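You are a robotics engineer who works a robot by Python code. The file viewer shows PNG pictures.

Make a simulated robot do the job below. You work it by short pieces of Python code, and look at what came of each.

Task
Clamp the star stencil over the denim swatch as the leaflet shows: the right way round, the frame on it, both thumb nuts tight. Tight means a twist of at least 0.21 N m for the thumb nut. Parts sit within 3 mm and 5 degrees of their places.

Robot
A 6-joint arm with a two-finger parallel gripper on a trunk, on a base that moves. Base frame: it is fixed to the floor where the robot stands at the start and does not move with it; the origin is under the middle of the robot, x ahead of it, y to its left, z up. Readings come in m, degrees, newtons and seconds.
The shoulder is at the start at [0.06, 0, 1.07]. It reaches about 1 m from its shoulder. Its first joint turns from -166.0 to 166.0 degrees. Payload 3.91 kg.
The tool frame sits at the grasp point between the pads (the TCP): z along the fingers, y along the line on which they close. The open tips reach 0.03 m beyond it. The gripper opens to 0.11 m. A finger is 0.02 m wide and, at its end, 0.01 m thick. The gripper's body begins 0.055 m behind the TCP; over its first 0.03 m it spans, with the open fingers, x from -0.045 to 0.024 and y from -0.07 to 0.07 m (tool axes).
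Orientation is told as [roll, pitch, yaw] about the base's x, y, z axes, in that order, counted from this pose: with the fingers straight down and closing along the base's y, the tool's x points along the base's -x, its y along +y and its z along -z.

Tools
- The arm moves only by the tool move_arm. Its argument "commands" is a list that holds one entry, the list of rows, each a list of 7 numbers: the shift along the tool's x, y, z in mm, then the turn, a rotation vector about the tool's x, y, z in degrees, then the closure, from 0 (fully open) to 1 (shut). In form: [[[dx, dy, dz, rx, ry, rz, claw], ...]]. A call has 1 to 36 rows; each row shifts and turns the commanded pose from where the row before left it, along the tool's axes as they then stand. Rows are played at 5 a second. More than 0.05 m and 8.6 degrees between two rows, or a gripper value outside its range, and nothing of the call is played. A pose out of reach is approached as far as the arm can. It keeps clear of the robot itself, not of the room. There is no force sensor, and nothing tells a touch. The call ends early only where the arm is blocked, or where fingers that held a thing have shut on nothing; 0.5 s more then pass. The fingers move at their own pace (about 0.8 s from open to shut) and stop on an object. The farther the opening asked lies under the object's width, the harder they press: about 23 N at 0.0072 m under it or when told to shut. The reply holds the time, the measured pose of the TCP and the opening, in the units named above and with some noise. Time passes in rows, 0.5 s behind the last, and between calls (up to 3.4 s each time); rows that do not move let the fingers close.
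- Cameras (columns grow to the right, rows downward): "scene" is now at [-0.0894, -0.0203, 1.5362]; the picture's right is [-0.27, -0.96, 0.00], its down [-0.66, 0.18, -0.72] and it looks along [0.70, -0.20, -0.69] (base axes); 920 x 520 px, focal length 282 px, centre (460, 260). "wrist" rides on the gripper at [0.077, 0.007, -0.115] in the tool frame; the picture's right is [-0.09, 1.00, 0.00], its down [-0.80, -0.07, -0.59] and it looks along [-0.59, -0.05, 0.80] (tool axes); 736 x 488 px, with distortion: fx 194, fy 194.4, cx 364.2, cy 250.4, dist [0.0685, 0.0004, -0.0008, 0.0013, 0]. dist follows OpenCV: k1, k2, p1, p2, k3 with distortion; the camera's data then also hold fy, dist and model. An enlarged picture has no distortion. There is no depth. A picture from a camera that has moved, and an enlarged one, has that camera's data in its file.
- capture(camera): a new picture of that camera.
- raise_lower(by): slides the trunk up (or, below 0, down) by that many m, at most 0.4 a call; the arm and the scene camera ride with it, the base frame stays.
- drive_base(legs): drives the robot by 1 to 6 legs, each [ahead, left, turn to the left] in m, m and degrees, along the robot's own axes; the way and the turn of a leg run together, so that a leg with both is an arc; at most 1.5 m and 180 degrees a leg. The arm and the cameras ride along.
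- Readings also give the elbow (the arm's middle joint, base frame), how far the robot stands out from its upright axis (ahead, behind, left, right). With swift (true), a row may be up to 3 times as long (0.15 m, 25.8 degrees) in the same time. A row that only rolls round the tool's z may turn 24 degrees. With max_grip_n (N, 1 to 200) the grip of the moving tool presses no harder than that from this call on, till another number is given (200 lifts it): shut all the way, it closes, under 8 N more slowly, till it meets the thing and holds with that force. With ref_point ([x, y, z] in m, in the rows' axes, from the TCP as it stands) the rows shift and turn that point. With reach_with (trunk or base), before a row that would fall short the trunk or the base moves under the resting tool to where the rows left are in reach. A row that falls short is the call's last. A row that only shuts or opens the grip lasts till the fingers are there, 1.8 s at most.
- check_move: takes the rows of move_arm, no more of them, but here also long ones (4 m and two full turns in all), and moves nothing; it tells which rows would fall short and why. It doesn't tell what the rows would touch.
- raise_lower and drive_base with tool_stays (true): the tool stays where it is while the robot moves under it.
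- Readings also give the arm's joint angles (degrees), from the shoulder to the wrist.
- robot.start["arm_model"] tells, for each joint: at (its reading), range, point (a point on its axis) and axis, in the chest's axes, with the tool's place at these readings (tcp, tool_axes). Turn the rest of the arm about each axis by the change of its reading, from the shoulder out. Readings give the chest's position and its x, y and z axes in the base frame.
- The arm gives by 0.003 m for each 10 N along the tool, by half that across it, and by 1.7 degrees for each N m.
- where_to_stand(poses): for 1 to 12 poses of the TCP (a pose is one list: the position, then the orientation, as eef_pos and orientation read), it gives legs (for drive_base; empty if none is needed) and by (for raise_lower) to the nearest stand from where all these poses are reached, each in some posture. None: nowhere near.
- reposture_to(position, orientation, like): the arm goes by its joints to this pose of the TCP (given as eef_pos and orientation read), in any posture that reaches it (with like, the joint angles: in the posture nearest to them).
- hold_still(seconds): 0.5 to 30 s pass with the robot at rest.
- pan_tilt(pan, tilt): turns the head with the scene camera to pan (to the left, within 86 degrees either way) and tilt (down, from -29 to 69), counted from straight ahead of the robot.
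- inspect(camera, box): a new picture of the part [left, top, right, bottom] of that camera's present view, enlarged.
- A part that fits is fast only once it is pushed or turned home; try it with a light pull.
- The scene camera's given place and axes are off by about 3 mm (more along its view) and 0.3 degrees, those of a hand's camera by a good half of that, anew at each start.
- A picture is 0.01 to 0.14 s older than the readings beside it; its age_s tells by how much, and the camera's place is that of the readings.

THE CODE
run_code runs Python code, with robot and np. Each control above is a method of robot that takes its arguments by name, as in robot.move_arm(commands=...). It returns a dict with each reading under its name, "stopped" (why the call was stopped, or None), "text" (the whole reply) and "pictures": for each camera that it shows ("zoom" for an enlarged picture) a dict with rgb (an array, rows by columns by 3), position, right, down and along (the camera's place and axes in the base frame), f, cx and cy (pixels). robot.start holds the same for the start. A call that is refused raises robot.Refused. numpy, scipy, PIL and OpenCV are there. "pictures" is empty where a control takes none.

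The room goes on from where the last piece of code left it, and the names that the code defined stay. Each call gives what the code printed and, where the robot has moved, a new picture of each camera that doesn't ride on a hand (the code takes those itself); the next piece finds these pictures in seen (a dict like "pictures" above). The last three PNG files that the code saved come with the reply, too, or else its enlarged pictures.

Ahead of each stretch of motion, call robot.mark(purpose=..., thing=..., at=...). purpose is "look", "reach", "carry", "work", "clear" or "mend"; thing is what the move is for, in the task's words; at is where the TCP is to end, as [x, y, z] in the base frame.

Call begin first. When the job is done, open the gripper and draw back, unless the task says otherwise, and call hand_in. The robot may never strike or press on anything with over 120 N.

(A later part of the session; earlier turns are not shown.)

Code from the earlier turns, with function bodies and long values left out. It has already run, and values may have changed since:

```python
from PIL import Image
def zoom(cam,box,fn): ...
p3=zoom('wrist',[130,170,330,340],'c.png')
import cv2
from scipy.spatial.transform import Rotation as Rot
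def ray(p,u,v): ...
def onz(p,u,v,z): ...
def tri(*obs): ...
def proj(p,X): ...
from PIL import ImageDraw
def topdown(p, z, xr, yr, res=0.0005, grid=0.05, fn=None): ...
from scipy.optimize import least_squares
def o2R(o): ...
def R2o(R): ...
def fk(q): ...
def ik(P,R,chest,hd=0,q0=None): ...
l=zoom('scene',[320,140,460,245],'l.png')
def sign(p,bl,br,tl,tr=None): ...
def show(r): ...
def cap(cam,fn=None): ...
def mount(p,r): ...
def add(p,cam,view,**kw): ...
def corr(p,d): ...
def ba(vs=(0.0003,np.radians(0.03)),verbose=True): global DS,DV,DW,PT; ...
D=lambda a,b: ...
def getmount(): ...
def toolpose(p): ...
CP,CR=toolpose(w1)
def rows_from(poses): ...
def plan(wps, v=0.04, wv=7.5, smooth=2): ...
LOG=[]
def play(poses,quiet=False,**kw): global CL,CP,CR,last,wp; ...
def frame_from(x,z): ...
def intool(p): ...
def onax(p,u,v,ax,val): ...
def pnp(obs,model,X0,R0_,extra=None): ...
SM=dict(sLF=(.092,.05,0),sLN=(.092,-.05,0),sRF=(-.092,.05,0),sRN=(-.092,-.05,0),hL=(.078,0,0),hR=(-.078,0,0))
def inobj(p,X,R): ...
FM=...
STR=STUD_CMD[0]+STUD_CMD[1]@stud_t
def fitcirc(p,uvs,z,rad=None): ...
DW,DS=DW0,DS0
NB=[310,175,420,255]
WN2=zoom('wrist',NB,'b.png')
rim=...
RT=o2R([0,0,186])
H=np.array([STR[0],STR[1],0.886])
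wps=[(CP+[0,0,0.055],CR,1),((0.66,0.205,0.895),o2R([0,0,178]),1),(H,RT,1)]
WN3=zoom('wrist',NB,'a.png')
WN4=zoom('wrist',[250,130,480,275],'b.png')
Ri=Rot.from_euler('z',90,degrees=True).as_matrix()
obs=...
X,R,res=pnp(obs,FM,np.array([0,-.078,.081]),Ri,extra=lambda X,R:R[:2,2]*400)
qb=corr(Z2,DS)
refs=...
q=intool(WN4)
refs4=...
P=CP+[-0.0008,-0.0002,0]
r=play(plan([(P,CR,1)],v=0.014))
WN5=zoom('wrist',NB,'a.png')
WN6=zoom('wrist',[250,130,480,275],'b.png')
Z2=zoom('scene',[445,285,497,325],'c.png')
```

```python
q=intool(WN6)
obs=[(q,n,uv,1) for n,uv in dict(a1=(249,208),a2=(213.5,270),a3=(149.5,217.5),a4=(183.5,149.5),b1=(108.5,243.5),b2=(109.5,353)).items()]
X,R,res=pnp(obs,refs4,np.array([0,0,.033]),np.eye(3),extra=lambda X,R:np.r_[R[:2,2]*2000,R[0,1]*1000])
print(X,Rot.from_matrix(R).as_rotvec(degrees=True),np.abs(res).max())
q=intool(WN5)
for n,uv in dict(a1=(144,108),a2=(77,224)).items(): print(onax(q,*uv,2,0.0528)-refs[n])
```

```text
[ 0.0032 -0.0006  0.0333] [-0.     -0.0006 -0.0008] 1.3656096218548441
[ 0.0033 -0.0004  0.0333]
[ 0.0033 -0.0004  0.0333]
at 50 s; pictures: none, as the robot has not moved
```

```python
P=CP+CR@np.array([0.0014,-0.0005,0.0012])
r=play([(P,CR,1),(P,CR,1)])
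WN5=zoom('wrist',NB,'a.png')
def bluetip(p,uv,rad=22):
    # tip of a star cut-out near uv: the non-yellow pixel farthest from the blob's middle
    im=p['rgb'].astype(float);u,v=int(uv[0]),int(uv[1])
    sub=im[max(v-rad,0):v+rad,max(u-rad,0):u+rad];g=sub[...,1];m=g<np.median(g)*0.82
    return m
q=intool(WN5)
for n in('a1','a2'): print(n,'aligned at',proj(q,refs[n]+[0.001,0,0.0321]))
```

```text
{'stopped': None, 'time': 50.3, 'eef_pos': [0.6115, 0.2602, 0.8491], 'orientation': [0.1, 0.2, -174.3], 'gripper_width': 0.0265, 'joint angles': [-78.9, 44.5, 0.0, 116.4, 0.0, 18.9, -163.3], 'robot x, y, heading': [0.2391, 0.2416, -56.3], 'chest position': [0.2439, 0.2403, 1.0697]}
cmd [0.6153 0.2603 0.8493] [   0.    0. -174.] cam-derived [0.6126 0.2602 0.8498] [   0.05    0.22 -174.18] w 0.0265
a1 aligned at [[148.9386 126.0762]]
a2 aligned at [[ 81.7853 240.7806]]
at 50 s; pictures: scene, a.png
```

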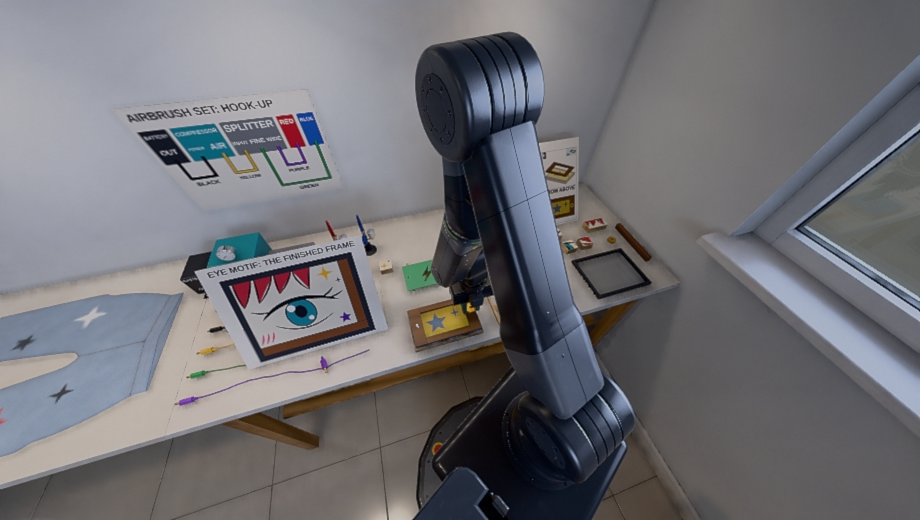

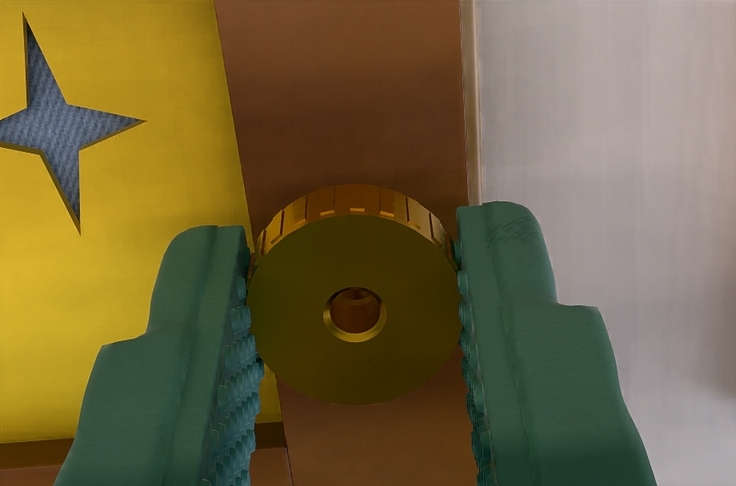

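```python
P=CP+CR@np.array([0.0006,0,0.0006])
r=play([(P,CR,1),(P+[0,0,-0.0015],CR,1),(P+[0,0,-0.003],CR,1)])
WN5=zoom('wrist',NB,'a.png')
q=intool(WN5)
for n in('a1','a2'): print(n,'aligned at',proj(q,refs[n]+[0.001,0,0.0285]))
Z2=zoom('scene',[445,285,497,325],'c.png')
```

```text
{'stopped': None, 'time': 51.1, 'eef_pos': [0.6136, 0.259, 0.8477], 'orientation': [0.2, 0.1, -174.3], 'gripper_width': 0.0265, 'joint angles': [-79.0, 45.0, 0.0, 116.2, -0.1, 18.9, -163.0], 'robot x, y, heading': [0.2391, 0.2415, -56.3], 'chest position': [0.2436, 0.2401, 1.0698]}
cmd [0.6159 0.2604 0.8457] [   0.    0. -174.] cam-derived [0.6135 0.2601 0.8479] [   0.12    0.02 -174.2 ] w 0.0265
a1 aligned at [[145.4852 135.383 ]]
a2 aligned at [[ 77.4599 251.3561]]
at 51 s; pictures: scene, a.png, c.png
```

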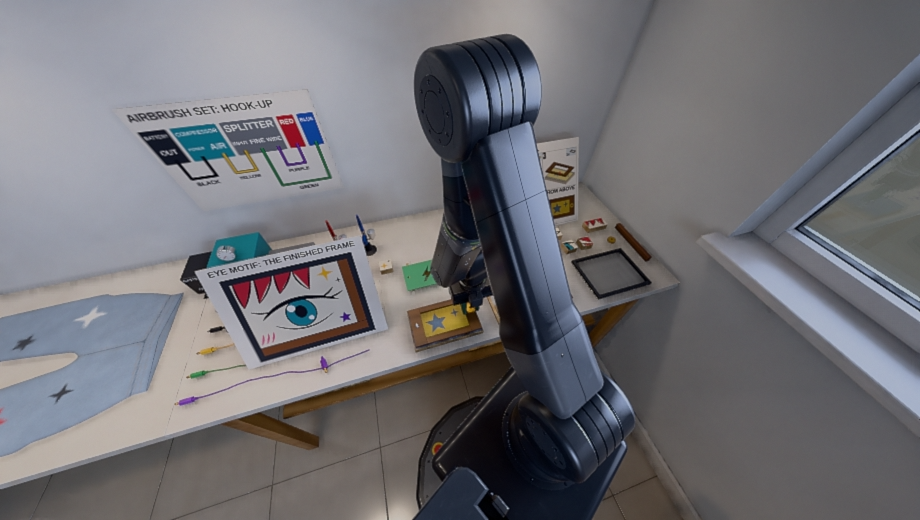

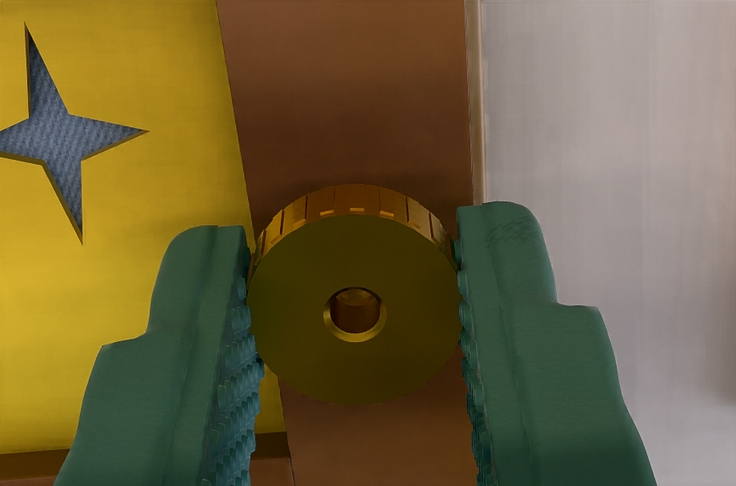

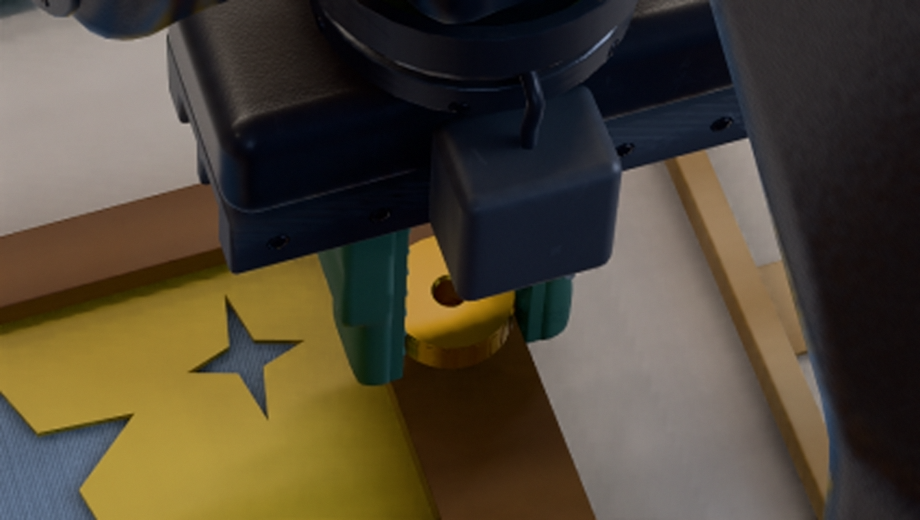

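```python
def rollposes(P,R,deg,claw,step=23.5,ease=True):
    n=int(np.ceil(abs(deg)/step))
    w=np.r_[0.5,np.ones(n-1),0.5] if (ease and n>1) else np.ones(n)
    a=np.cumsum(w)/w.sum()*deg
    return [(P.copy(),R@Rot.from_euler('z',x,degrees=True).as_matrix(),claw) for x in a]
_rf=rows_from
def rows_from(poses):
    return [[0.0 if abs(x)<1e-7 else x for x in r] for r in _rf(poses)]
robot.mark(purpose='work',thing='thumb nut',at=CP.tolist())
r=play(rollposes(CP,CR,326,1.0,step=22))
print(r['text'])
WN5=zoom('wrist',NB,'a.png')
cap('wrist','b.png')
Z2=zoom('scene',[398,282,500,354],'c.png')
```

```text
{'stopped': None, 'time': 54.8, 'eef_pos': [0.6136, 0.2595, 0.8464], 'orientation': [0.1, 0.2, -140.3], 'gripper_width': 0.0265, 'joint angles': [-78.7, 45.2, 0.0, 116.1, 0.6, 18.5, 162.1], 'robot x, y, heading': [0.2391, 0.2416, -56.3], 'chest position': [0.2437, 0.24, 1.0697]}
cmd [0.6159 0.2604 0.8457] [   0.    0. -140.] cam-derived [0.6146 0.2596 0.8457] [  -0.18    0.22 -140.27] w 0.0265
time: 54.8
eef_pos: [0.6136, 0.2595, 0.8464]
orientation: [0.1, 0.2, -140.3]
gripper_width: 0.0265
joint angles: [-78.7, 45.2, 0.0, 116.1, 0.6, 18.5, 162.1]
elbow: [0.5263, 0.2912, 1.4085]
joints allow a turn about the tool's z of: [10.0, -330.0]
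trunk travel left (down, up): [-0.485, 0.055]
robot x, y, heading: [0.2391, 0.2416, -56.3]
stands out: [0.28, 0.28, 0.422, 0.28]
chest position: [0.2437, 0.24, 1.0697]
chest axes: [[0.5551, -0.8318, 0.0], [0.8318, 0.5551, -0.0012], [0.001, 0.0007, 1.0]]
head pan, tilt: [45.1, 50.0]
at 55 s; pictures: scene, a.png, b.png, c.png
```

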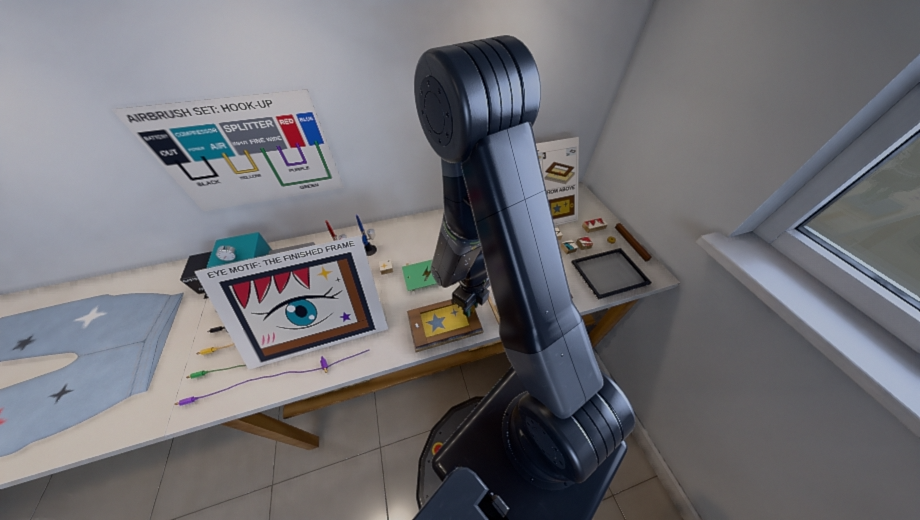

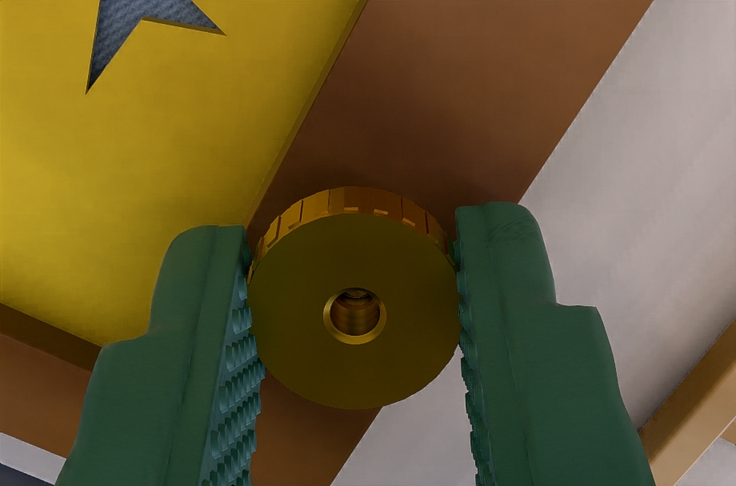

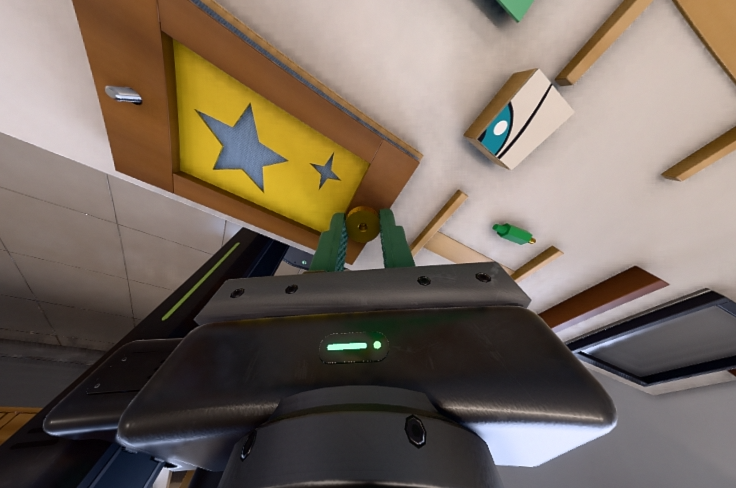

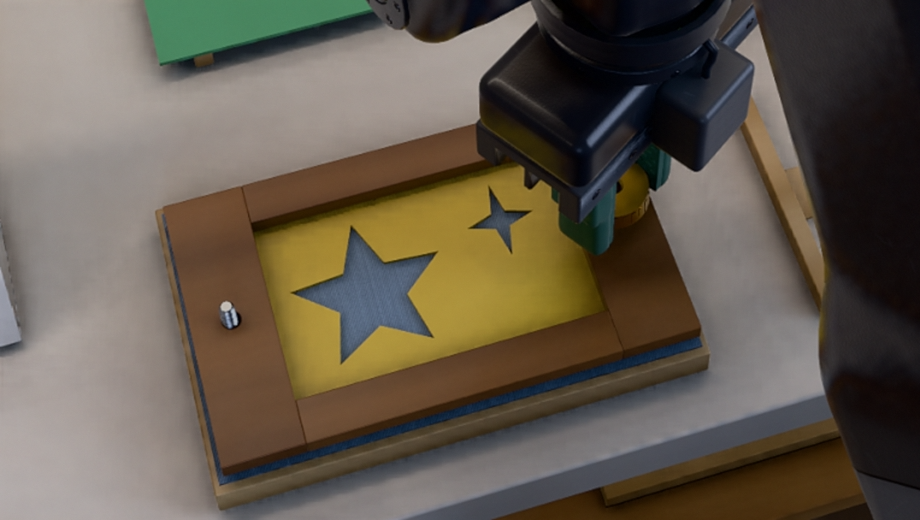

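```python
Zn=zoom('wrist',[335,203,390,248],'a.png')
Zs=zoom('scene',[455,298,485,320],'b.png')
WN6=zoom('wrist',[190,90,440,270],'c.png')
```

```text
at 55 s; pictures: a.png, b.png, c.png
```

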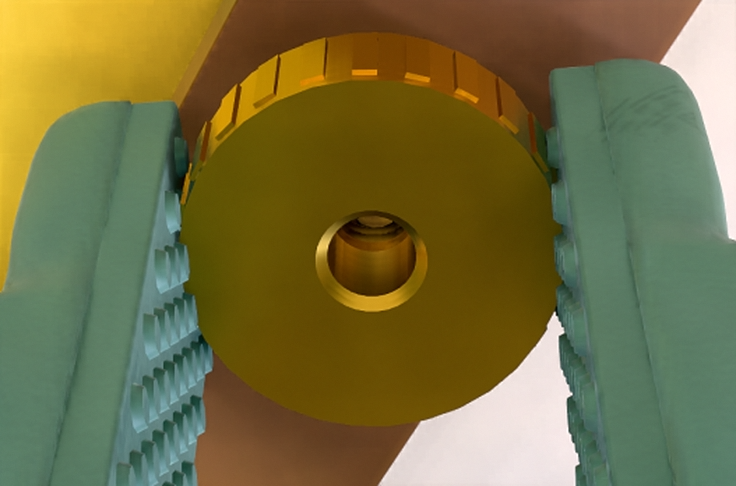

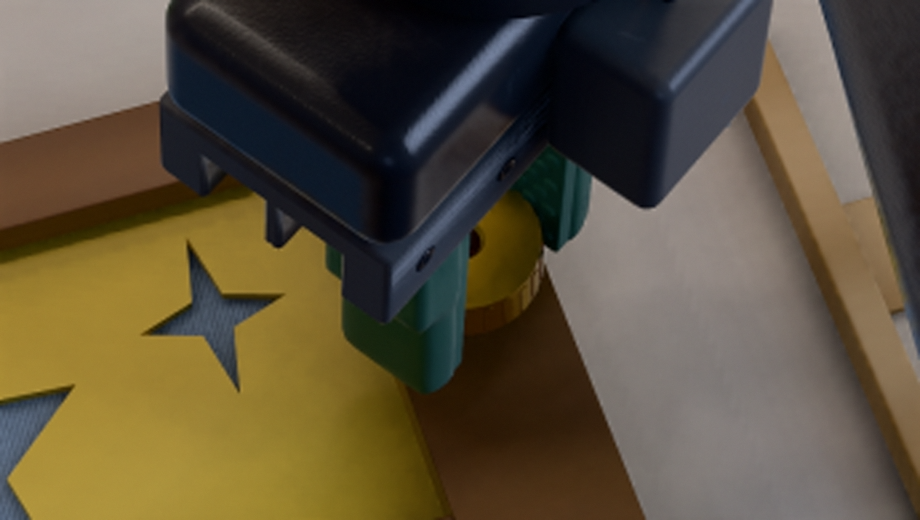

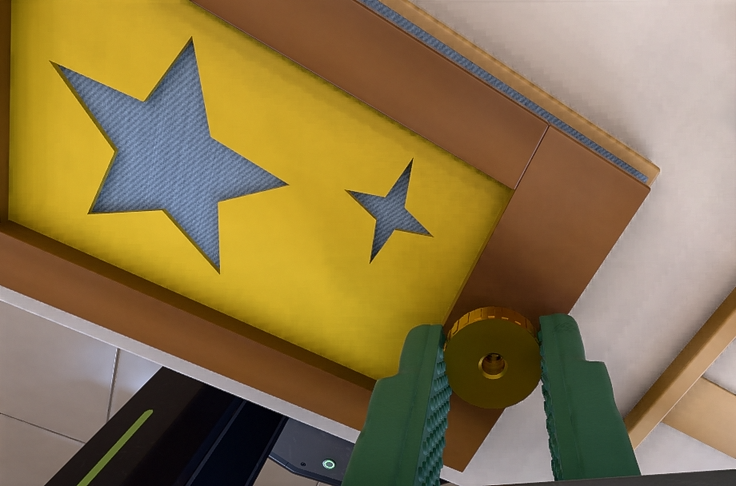

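```python
def fitnut(p,rim,ctr=None,bot=None,x0=(0.001,0,0.019),rad=0.01395,hh=0.0102):
    q=intool(p)
    def f(x):
        R=Rot.from_rotvec([x[3],x[4],0]).as_matrix();qo=inobj(q,x[:3],R)
        res=[np.linalg.norm(onax(qo,*uv,2,0)[:2])-rad for uv in rim]
        if ctr is not None: res+=list(onax(qo,*ctr,2,0)[:2])
        if bot is not None: res+=[np.linalg.norm(onax(qo,*uv,2,hh)[:2])-rad for uv in bot]
        return np.r_[np.array(res)*1e4,x[3]*10]
    s=least_squares(f,np.r_[x0,0,0],x_scale=1e-3)
    return s.x[:3],np.degrees(s.x[3:]),np.abs(s.fun).max()
print('now',fitnut(Zn,[(370,80),(300,91),(240,125),(200,175),(188,240),(200,315),(250,385),(310,418),(370,427),(440,413),(500,380),(545,325),(554,200),(510,135),(450,94)],(372,261)))
print('table',fitnut(WN2,[(357,215),(300,229),(262,262),(247,300),(252,335),(280,377),(320,400),(360,405),(405,393),(445,362),(465,320),(456,270),(415,230)],(356.5,315)))
q=intool(WN6)
obs=[(q,n,uv,1) for n,uv in dict(a1=(434,237),a2=(370,264),a3=(344,189.5),a4=(413,157),b1=(290.5,184.5),b2=(220,274.5),b3=(87,213.5),b5=(192,36)).items()]
X,R,res=pnp(obs,refs4,np.array([0,0,.03]),Rot.from_euler('z',34,degrees=True).as_matrix(),extra=lambda X,R:np.r_[R[:2,2]*300])
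print(X,Rot.from_matrix(R).as_rotvec(degrees=True),np.abs(res).max())
```

```text
now (array([-0.0002, -0.0001,  0.0211]), array([ 0.1559, -6.1868]), np.float64(2.4238749731732114))
table (array([0.0015, 0.0002, 0.0183]), array([1.3676, 0.9047]), np.float64(1.3340915778529276))
[ 0.0004 -0.0001  0.029 ] [ 0.0022 -0.0298 34.0374] 0.9549174777786789
at 55 s; pictures: none, as the robot has not moved
```

```python
r=play([(CP+[0,0,0.002],CR,1.0)])
Zn=zoom('wrist',[335,203,390,248],'a.png')
WN6=zoom('wrist',[190,90,440,270],'c.png')
```

```text
{'stopped': None, 'time': 55.4, 'eef_pos': [0.6139, 0.2603, 0.8483], 'orientation': [-0.1, 0.3, -140.0], 'gripper_width': 0.0265, 'joint angles': [-78.7, 44.9, 0.0, 116.0, 0.7, 18.8, 161.8], 'robot x, y, heading': [0.2392, 0.2416, -56.3], 'chest position': [0.2438, 0.2402, 1.0697]}
cmd [0.6159 0.2604 0.8477] [   0.    0. -140.] cam-derived [0.6148 0.2605 0.8498] [  -0.16    0.29 -140.13] w 0.0265
at 55 s; pictures: scene, a.png, c.png
```

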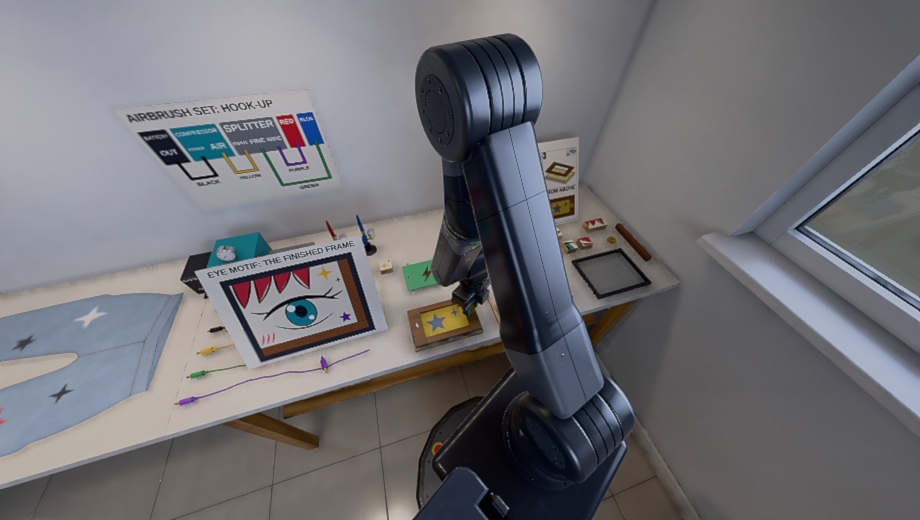

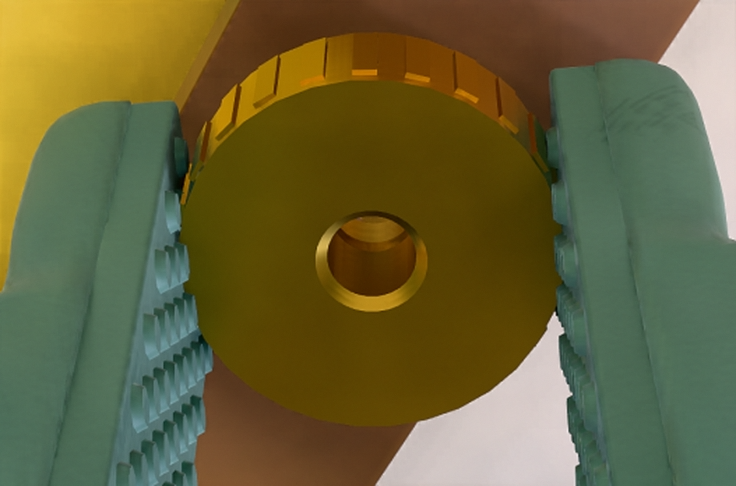

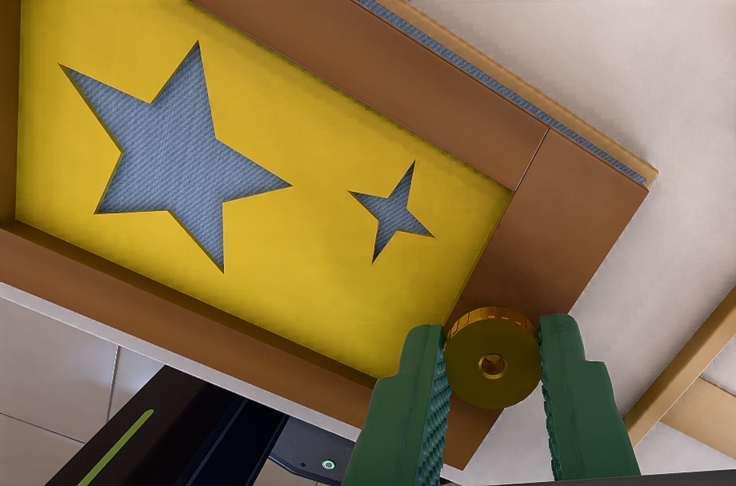

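```python
q=intool(WN6)
obs=[(q,n,uv,1) for n,uv in dict(a1=(436,238),a2=(372,264.5),a3=(346.5,190.5),a4=(415,158.5),b1=(293.5,185.5),b2=(224,274.5),b3=(93,214),b5=(198,39)).items()]
X,R,res=pnp(obs,refs4,np.array([0,0,.03]),Rot.from_euler('z',34,degrees=True).as_matrix(),extra=lambda X,R:np.r_[R[:2,2]*300])
print(X,Rot.from_matrix(R).as_rotvec(degrees=True),np.abs(res).max(), CR@X)
N2a=zoom('scene',[598,230,624,250],'a.png')
Image.fromarray(l['rgb'][295:425,250:410]).resize((800,650),Image.BICUBIC).save('b.png')
Image.fromarray(p3['rgb'][345:410,115:195]).resize((800,650),Image.BICUBIC).save('c.png')
for c,R_,p,rr in LOG[-14:]:
    print(c,((np.array(rr['eef_pos'])-c)*1e3).round(1),((toolpose(p)[0]-c)*1e3).round(1))
```

```text
[-0.0004  0.0001  0.0307] [-0.0358 -0.0418 34.1242] 1.1989324633512979 [-0.0002 -0.0003 -0.0307]
[0.9709 0.3459 0.8553] [-1.6 -0.6  1.8] [-1.5 -0.5  0.4]
[0.6545 0.3424 0.8535] [ 0.  -0.9 -1.1] [-2.2  0.6 -0.1]
[0.6551 0.3421 0.8498] [-1.2 -1.9 -0.7] [ 0.5  0.2 -0.5]
[0.6547 0.3423 0.8283] [-1.8 -0.3  0.4] [-0.5  0.8 -0.3]
[0.6547 0.3423 0.8279] [-1.6 -0.5  0.3] [-0.3  0.6 -0.4]
[0.7215 0.1302 0.847 ] [-1.3 -1.9 -0.4] [-1.1  0.2  0.2]
[0.7223 0.1304 0.8122] [-0.7 -1.   1.3] [-0.9 -0.3  0.1]
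[0.7223 0.1304 0.8122] [-1.  -0.6 -1.1] [-0.6  0.7 -0.4]
[0.6148 0.2599 0.886 ] [-2.1 -0.8 -0.9] [-1.5  1.1  0.6]
[0.614  0.2597 0.8505] [-2.9 -1.7 -0.1] [-2.2  0.7  0.5]
[0.6153 0.2603 0.8493] [-3.8 -0.1 -0.2] [-2.7 -0.2  0.5]
[0.6159 0.2604 0.8457] [-2.3 -1.4  2. ] [-2.4 -0.3  2.2]
[0.6159 0.2604 0.8457] [-2.3 -0.9  0.7] [-1.4 -0.8 -0. ]
[0.6159 0.2604 0.8477] [-2.  -0.1  0.6] [-1.1  0.1  2.1]
at 55 s; pictures: a.png, b.png, c.png
```

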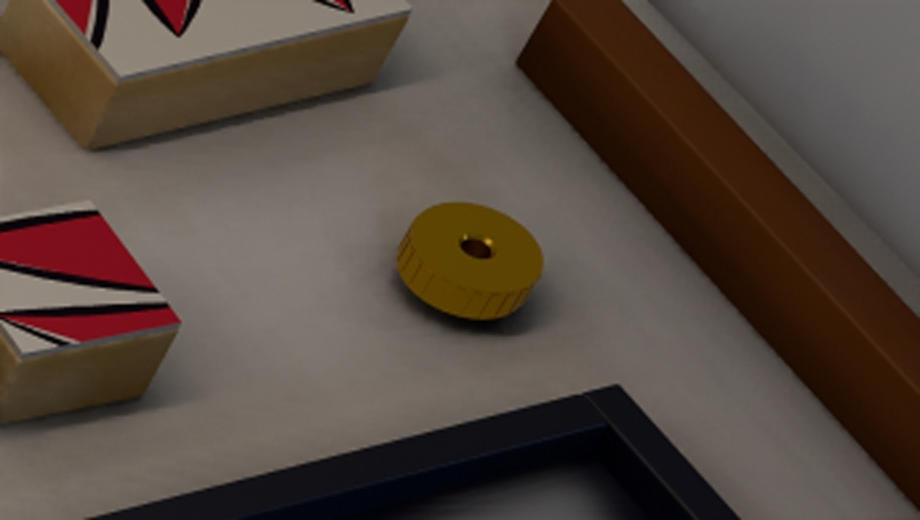

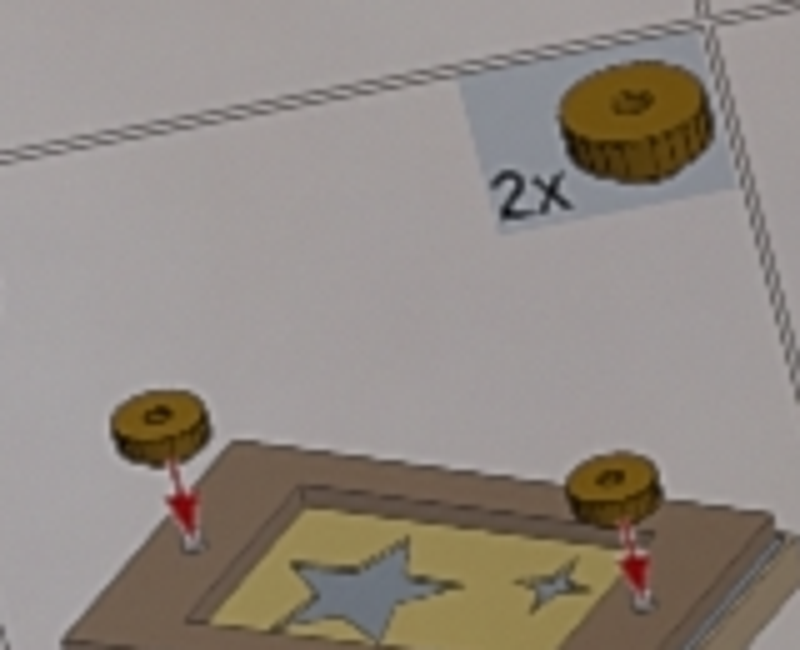

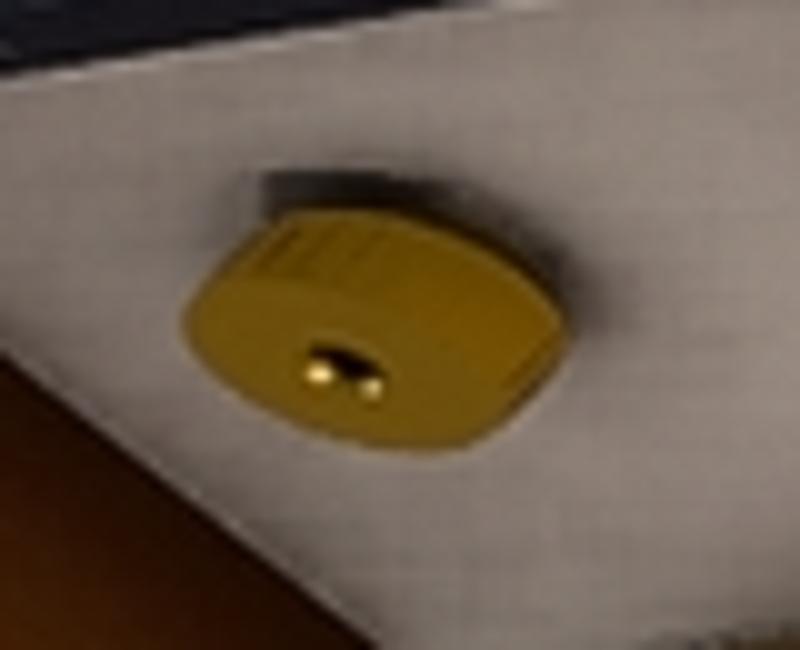

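```python
robot.mark(purpose='work',thing='thumb nut',at=[CP[0],CP[1],0.843])
P=CP+CR@np.array([-0.0007,0.0001,0])
r=play([(P+[0,0,-dz],CR,1.0) for dz in (0.0015,0.0033,0.0047)])
Zn=zoom('wrist',[335,203,390,248],'a.png')
WN6=zoom('wrist',[190,90,440,270],'c.png')
```

```text
{'stopped': None, 'time': 56.3, 'eef_pos': [0.6141, 0.2585, 0.8433], 'orientation': [-0.1, 0.2, -139.9], 'gripper_width': 0.0265, 'joint angles': [-78.7, 45.7, 0.0, 116.1, 0.7, 18.0, 161.6], 'robot x, y, heading': [0.2391, 0.2415, -56.3], 'chest position': [0.2437, 0.2401, 1.0696]}
cmd [0.6154 0.2599 0.843 ] [   0.    0. -140.] cam-derived [0.614  0.2598 0.8429] [  -0.11    0.17 -139.9 ] w 0.0265
at 56 s; pictures: scene, a.png, c.png
```

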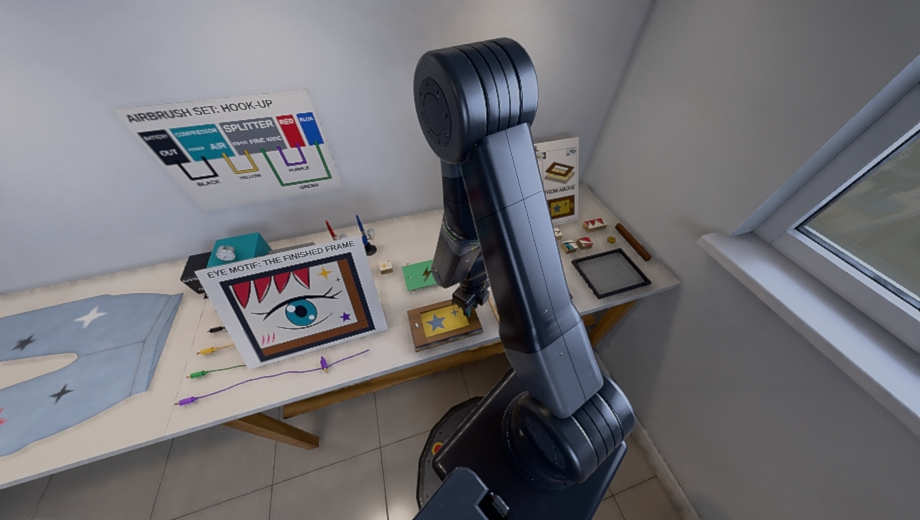

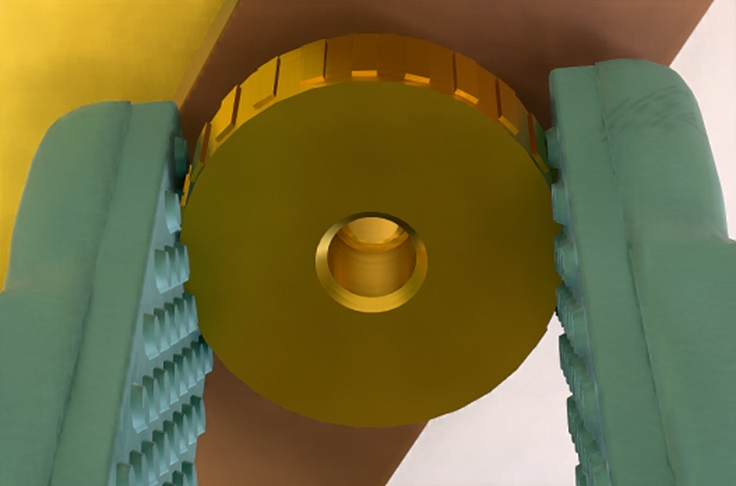

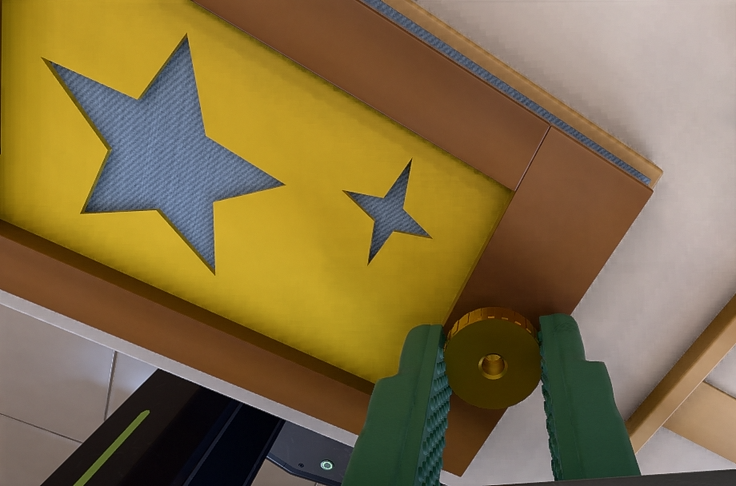

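```python
OPEN=0.64
ps=[(CP,CR,OPEN)]+rollposes(CP,CR,-326,OPEN)
r=play(ps)
ZB=[335,200,390,245]
Zn=zoom('wrist',ZB,'a.png')
WN6=zoom('wrist',[250,130,480,275],'b.png')
Z2=zoom('scene',[445,290,497,330],'c.png')
```

```text
{'stopped': None, 'time': 60.4, 'eef_pos': [0.6141, 0.2594, 0.8434], 'orientation': [0.2, 0.1, -173.8], 'gripper_width': 0.0398, 'joint angles': [-79.0, 45.8, 0.0, 116.3, -0.2, 17.7, -163.3], 'robot x, y, heading': [0.2392, 0.2416, -56.3], 'chest position': [0.2439, 0.2403, 1.0697]}
cmd [0.6154 0.2599 0.843 ] [   0.    0. -174.] cam-derived [0.6141 0.2594 0.8423] [   0.1     0.16 -173.76] w 0.0398
at 60 s; pictures: scene, a.png, b.png, c.png
```

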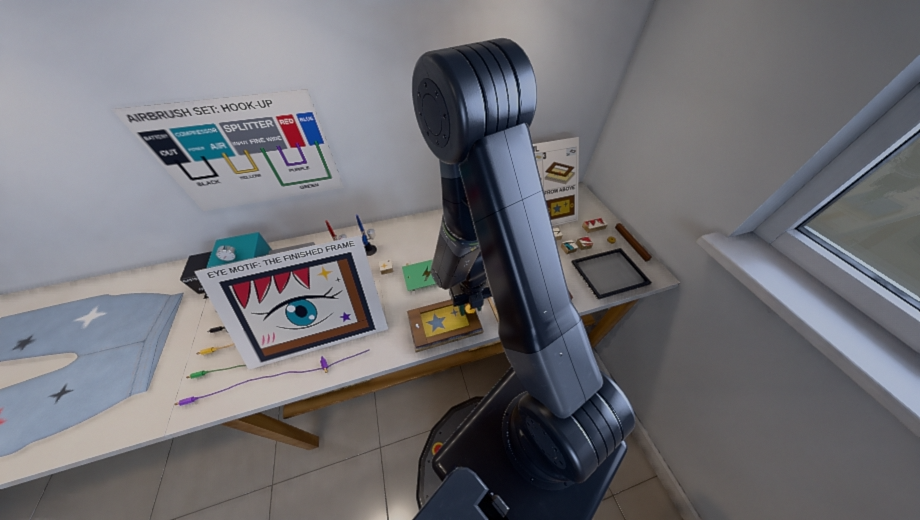

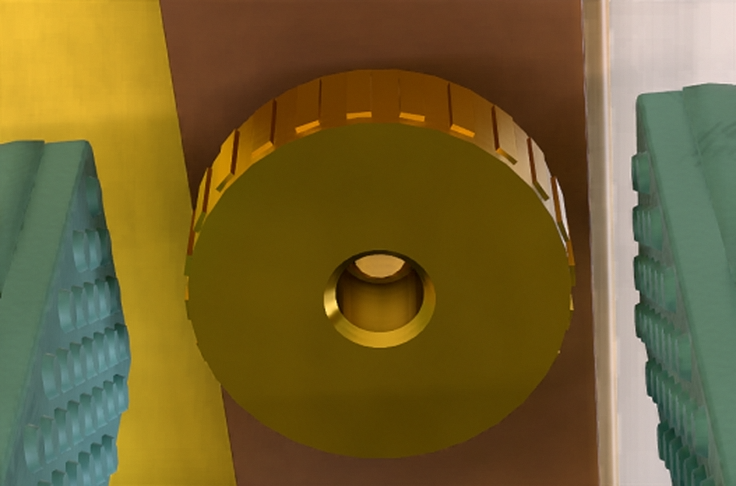

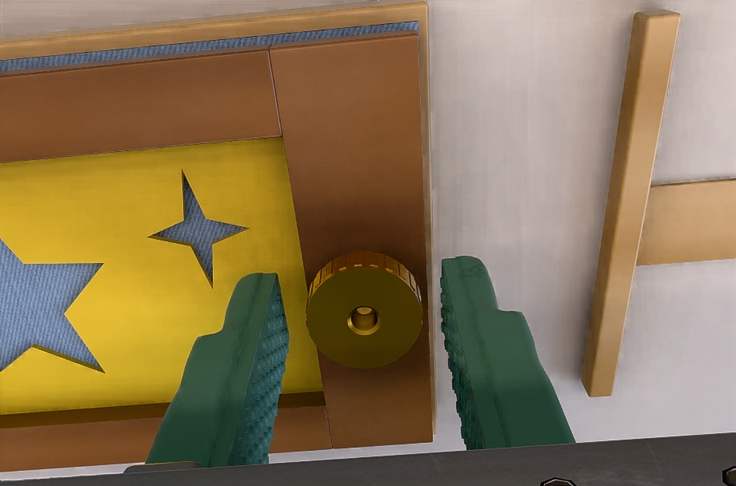

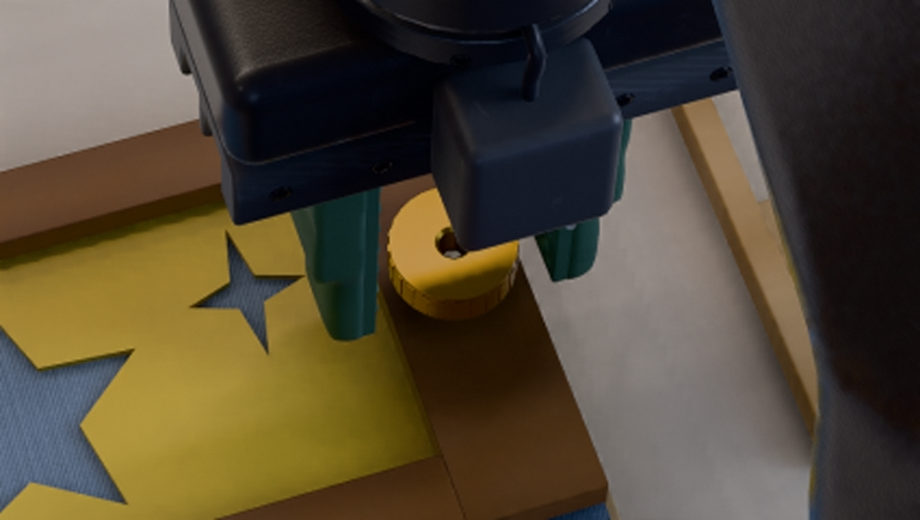

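```python
from scipy.ndimage import map_coordinates, gaussian_filter
def autonut(p,x0,fn=None,rad=0.0139,fixz=None):
    q=intool(p);im=gaussian_filter(p['rgb'].astype(float),(1,1,0))
    x=np.r_[x0,0.,0.]
    ang=np.radians(np.r_[np.arange(-50,51,4),np.arange(118,243,4)])
    for w in (0.0009,0.0005,0.0003):
        R=Rot.from_rotvec([x[3],x[4],0]).as_matrix();pts=[]
        for a in ang:
            rr=rad+np.linspace(-w,w,41)
            uv=proj(q,x[:3]+(R@np.stack([rr*np.cos(a),rr*np.sin(a),0*rr])).T)
            c=np.stack([map_coordinates(im[...,k],[uv[:,1],uv[:,0]],order=1) for k in range(3)],1)
            g=np.linalg.norm(np.gradient(c,axis=0),axis=1);pts.append(uv[np.argmax(gaussian_filter(g,1.5))])
        def f(y):
            R=Rot.from_rotvec([y[3],y[4],0]).as_matrix();qo=inobj(q,y[:3],R)
            return np.r_[[(np.linalg.norm(onax(qo,*uv,2,0)[:2])-rad)*1e4 for uv in pts],y[3]*300,0 if fixz is None else (y[2]-fixz)*1e5]
        s=least_squares(f,x,x_scale=1e-3,loss='soft_l1',f_scale=0.5);x=s.x
    if fn:
        I=Image.fromarray(p['rgb']);d=ImageDraw.Draw(I)
        for u,v in pts:d.ellipse([u-1,v-1,u+1,v+1],fill=(255,0,0))
        I.save(fn)
    return x[:3],np.degrees(x[3:]).round(1),np.median(np.abs(s.fun))
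q=intool(WN6)
obs=[(q,n,uv,1) for n,uv in dict(a1=(250,227.5),a2=(213,290),a3=(146.5,236.5),a4=(182,167.5),b1=(104,262.5),b2=(105,373.5)).items()]
X,R,res=pnp(obs,refs4,np.array([0,0,.033]),np.eye(3),extra=lambda X,R:np.r_[R[:2,2]*2000])
print(X,Rot.from_matrix(R).as_rotvec(degrees=True),np.abs(res).max())
c=onax(intool(Zn),379.5,298.5,2,0.019);print(c)
print(autonut(Zn,c,'a.png')); print('table',autonut(WN2,(0.001,0.0003,0.019)));print('held',autonut(WN3,(0.001,0.0,0.019)))
```

```text
[0.0011 0.0005 0.0243] [-0.0001 -0.0005  0.2532] 1.303756258956355
[0.0005 0.0004 0.019 ]
(array([0.001 , 0.0005, 0.0181]), array([ 0.1, -0.1]), np.float64(0.26290026691003565))
table (array([0.0015, 0.0001, 0.0182]), array([0. , 0.2]), np.float64(0.16859518854566227))
held (array([ 0.0019, -0.0001,  0.0176]), array([0.2, 0.5]), np.float64(0.20870177309608925))
at 60 s; pictures: a.png
```

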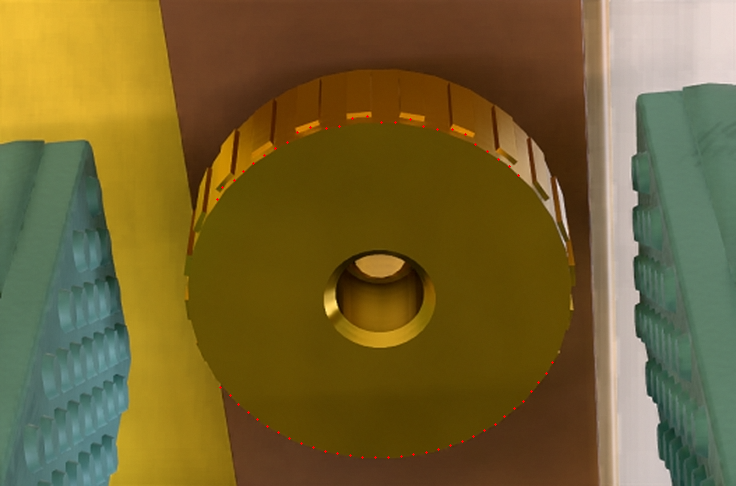

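```python
P=CP+CR@np.array([0.0001,0.0004,0])
P2=P+[0,0,-0.0012]
ps=[(P,CR,OPEN),(P,CR,1.0),(P2,CR,1.0)]
r=play(ps,max_grip_n=13,quiet=True)
Zn0=zoom('wrist',ZB,'a.png')
r=play(rollposes(CP,CR,326,1.0,step=22))
Zn=zoom('wrist',ZB,'b.png')
WN6=zoom('wrist',[190,90,440,270],'c.png')
print(autonut(Zn0,(0.001,0,0.018)),autonut(Zn,(0.001,0,0.018)))
```

```text
cmd [0.6156 0.2595 0.8418] [   0.    0. -174.] cam-derived [0.6152 0.2598 0.8425] [   0.1     0.19 -173.83] w 0.0266
{'stopped': None, 'time': 65.7, 'eef_pos': [0.6132, 0.2597, 0.842], 'orientation': [0.1, -0.1, -139.9], 'gripper_width': 0.0266, 'joint angles': [-78.9, 46.0, 0.0, 116.1, -0.1, 17.9, 162.7], 'robot x, y, heading': [0.2392, 0.2415, -56.3], 'chest position': [0.2442, 0.2404, 1.0696]}
cmd [0.6156 0.2595 0.8418] [   0.    0. -140.] cam-derived [0.6146 0.2604 0.8419] [   0.13    0.05 -140.01] w 0.0266
(array([ 0.0017, -0.    ,  0.0166]), array([ 0. , -1.5]), np.float64(0.3060335891300319)) (array([ 0.0002, -0.0001,  0.0184]), array([ 0.1, -0. ]), np.float64(0.24339981942101374))
at 66 s; pictures: scene, a.png, b.png, c.png
```

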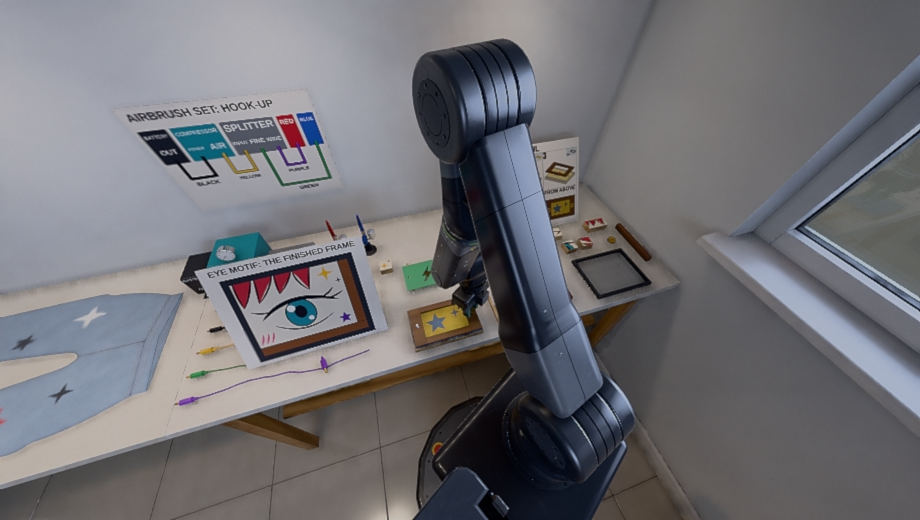

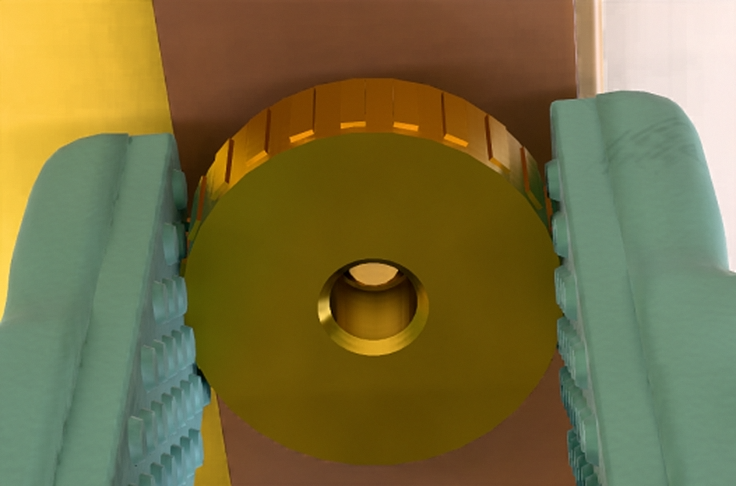

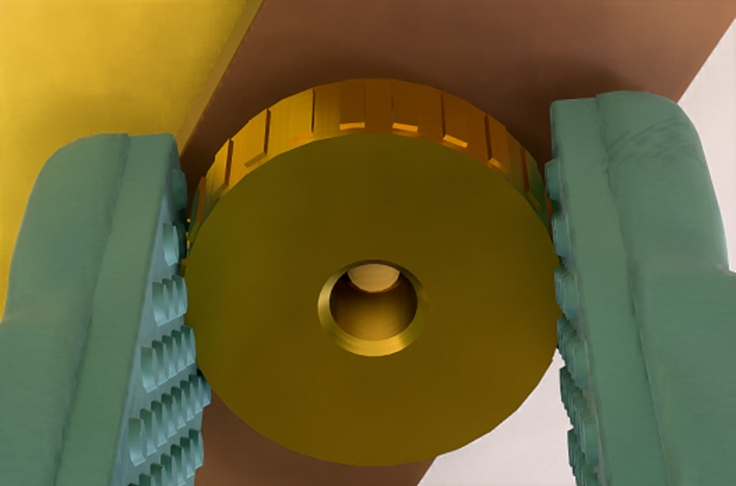

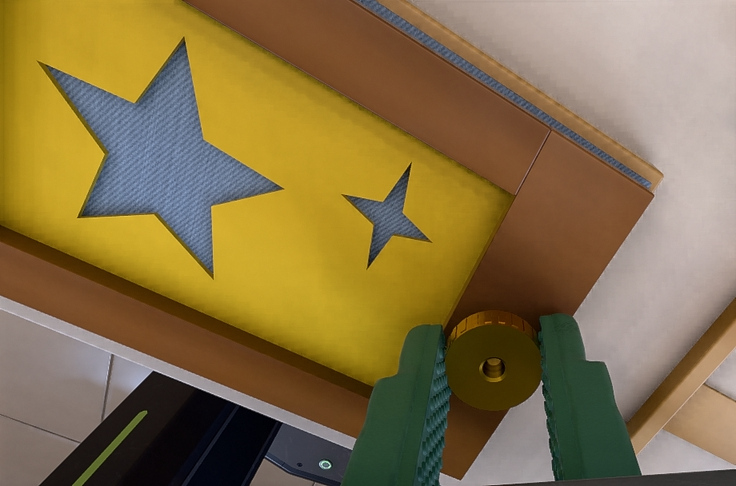

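```python
def handmask(p):
    m=np.full(p['rgb'].shape[:2],255,np.uint8);m[262:]=0;m[195:,295:425]=0;return m
def relmove(pa,pb,zplane):
    # motion of the hand from picture a to b (tool axes), from tracked corners
    ga,gb=[cv2.cvtColor(np.ascontiguousarray(p['rgb']),cv2.COLOR_RGB2GRAY) for p in(pa,pb)]
    gb=np.clip(gb*(ga.mean()/gb.mean()),0,255).astype(np.uint8)
    c=cv2.goodFeaturesToTrack(ga,150,0.02,6,mask=handmask(pa))
    d,ok,_=cv2.calcOpticalFlowPyrLK(ga,gb,c,None,winSize=(15,15),criteria=(3,50,0.001))
    q=intool(pa);P,R=toolpose(pa);X=[];U=[]
    for a,b,o in zip(c[:,0],d[:,0],ok[:,0]):
        x=onax(q,*a,2,zplane);w_=P+R@x
        if o and np.linalg.norm(x[:2])<0.3 and w_[0]+0.105*w_[1]>0.57 and w_[1]<0.47: X.append(x);U.append(b)
    X=np.array(X);U=np.array(U)
    f=lambda y:(proj(q,(X-y[:3])@Rot.from_rotvec(y[3:]).as_matrix())-U).ravel()
    s=least_squares(f,np.zeros(6),x_scale=1e-3,loss='soft_l1',f_scale=0.1)
    return (s.x[:3]*1e3).round(2),np.degrees(s.x[3:]).round(3),len(X),round(float(np.median(np.abs(s.fun))),3)
def pair(a,b,fn):
    Image.fromarray(np.hstack([a['rgb'][50:480,160:580],b['rgb'][50:480,160:580]])).save(fn)
def release():
    a=cap('wrist');play([(CP,CR,OPEN)],quiet=True);b=cap('wrist')
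    print('spring on release',relmove(a,b,CP[2]-0.797))
def stroke(back,deg=334,feed=0.00093,opened=False,N=13,fn='a.png'):
    global Zn0,Zn
    ps=([] if opened else [(CP,CR,OPEN)])+rollposes(CP,CR,-back,OPEN)
    R=ps[-1][1]
    ps+=[(CP,R,1.0),(CP+[0,0,-feed],R,1.0)]
    play(ps,quiet=True,max_grip_n=N);Zn0=zoom('wrist',ZB,'z.png')
    r=play(rollposes(CP,CR,deg,1.0,step=22));Zn=zoom('wrist',ZB,'z.png')
    pair(Zn0,Zn,fn)
release()
stroke(330,opened=True)
Z2=zoom('scene',[445,290,497,330],'c.png')
```

```text
cmd [0.6156 0.2595 0.8418] [   0.    0. -140.] cam-derived [0.613  0.2599 0.8427] [  -0.01   -0.1  -140.07] w 0.0396
spring on release (array([-0.77, -0.28, -0.53]), array([-0.036,  0.012,  0.164]), 81, 0.094)
cmd [0.6156 0.2595 0.8409] [   0.    0. -170.] cam-derived [0.6154 0.2609 0.8435] [  -0.16    0.24 -170.05] w 0.0267
{'stopped': None, 'time': 75.4, 'eef_pos': [0.6157, 0.2595, 0.8411], 'orientation': [-0.2, -0.1, -144.1], 'gripper_width': 0.0267, 'joint angles': [-78.7, 46.0, 0.0, 115.9, 0.5, 18.0, 166.0], 'robot x, y, heading': [0.2392, 0.2415, -56.3], 'chest position': [0.2442, 0.2403, 1.0696]}
cmd [0.6156 0.2595 0.8409] [   0.    0. -144.] cam-derived [0.6157 0.2606 0.8407] [  -0.17   -0.02 -144.16] w 0.0267
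at 75 s; pictures: scene, z.png, a.png, c.png
```

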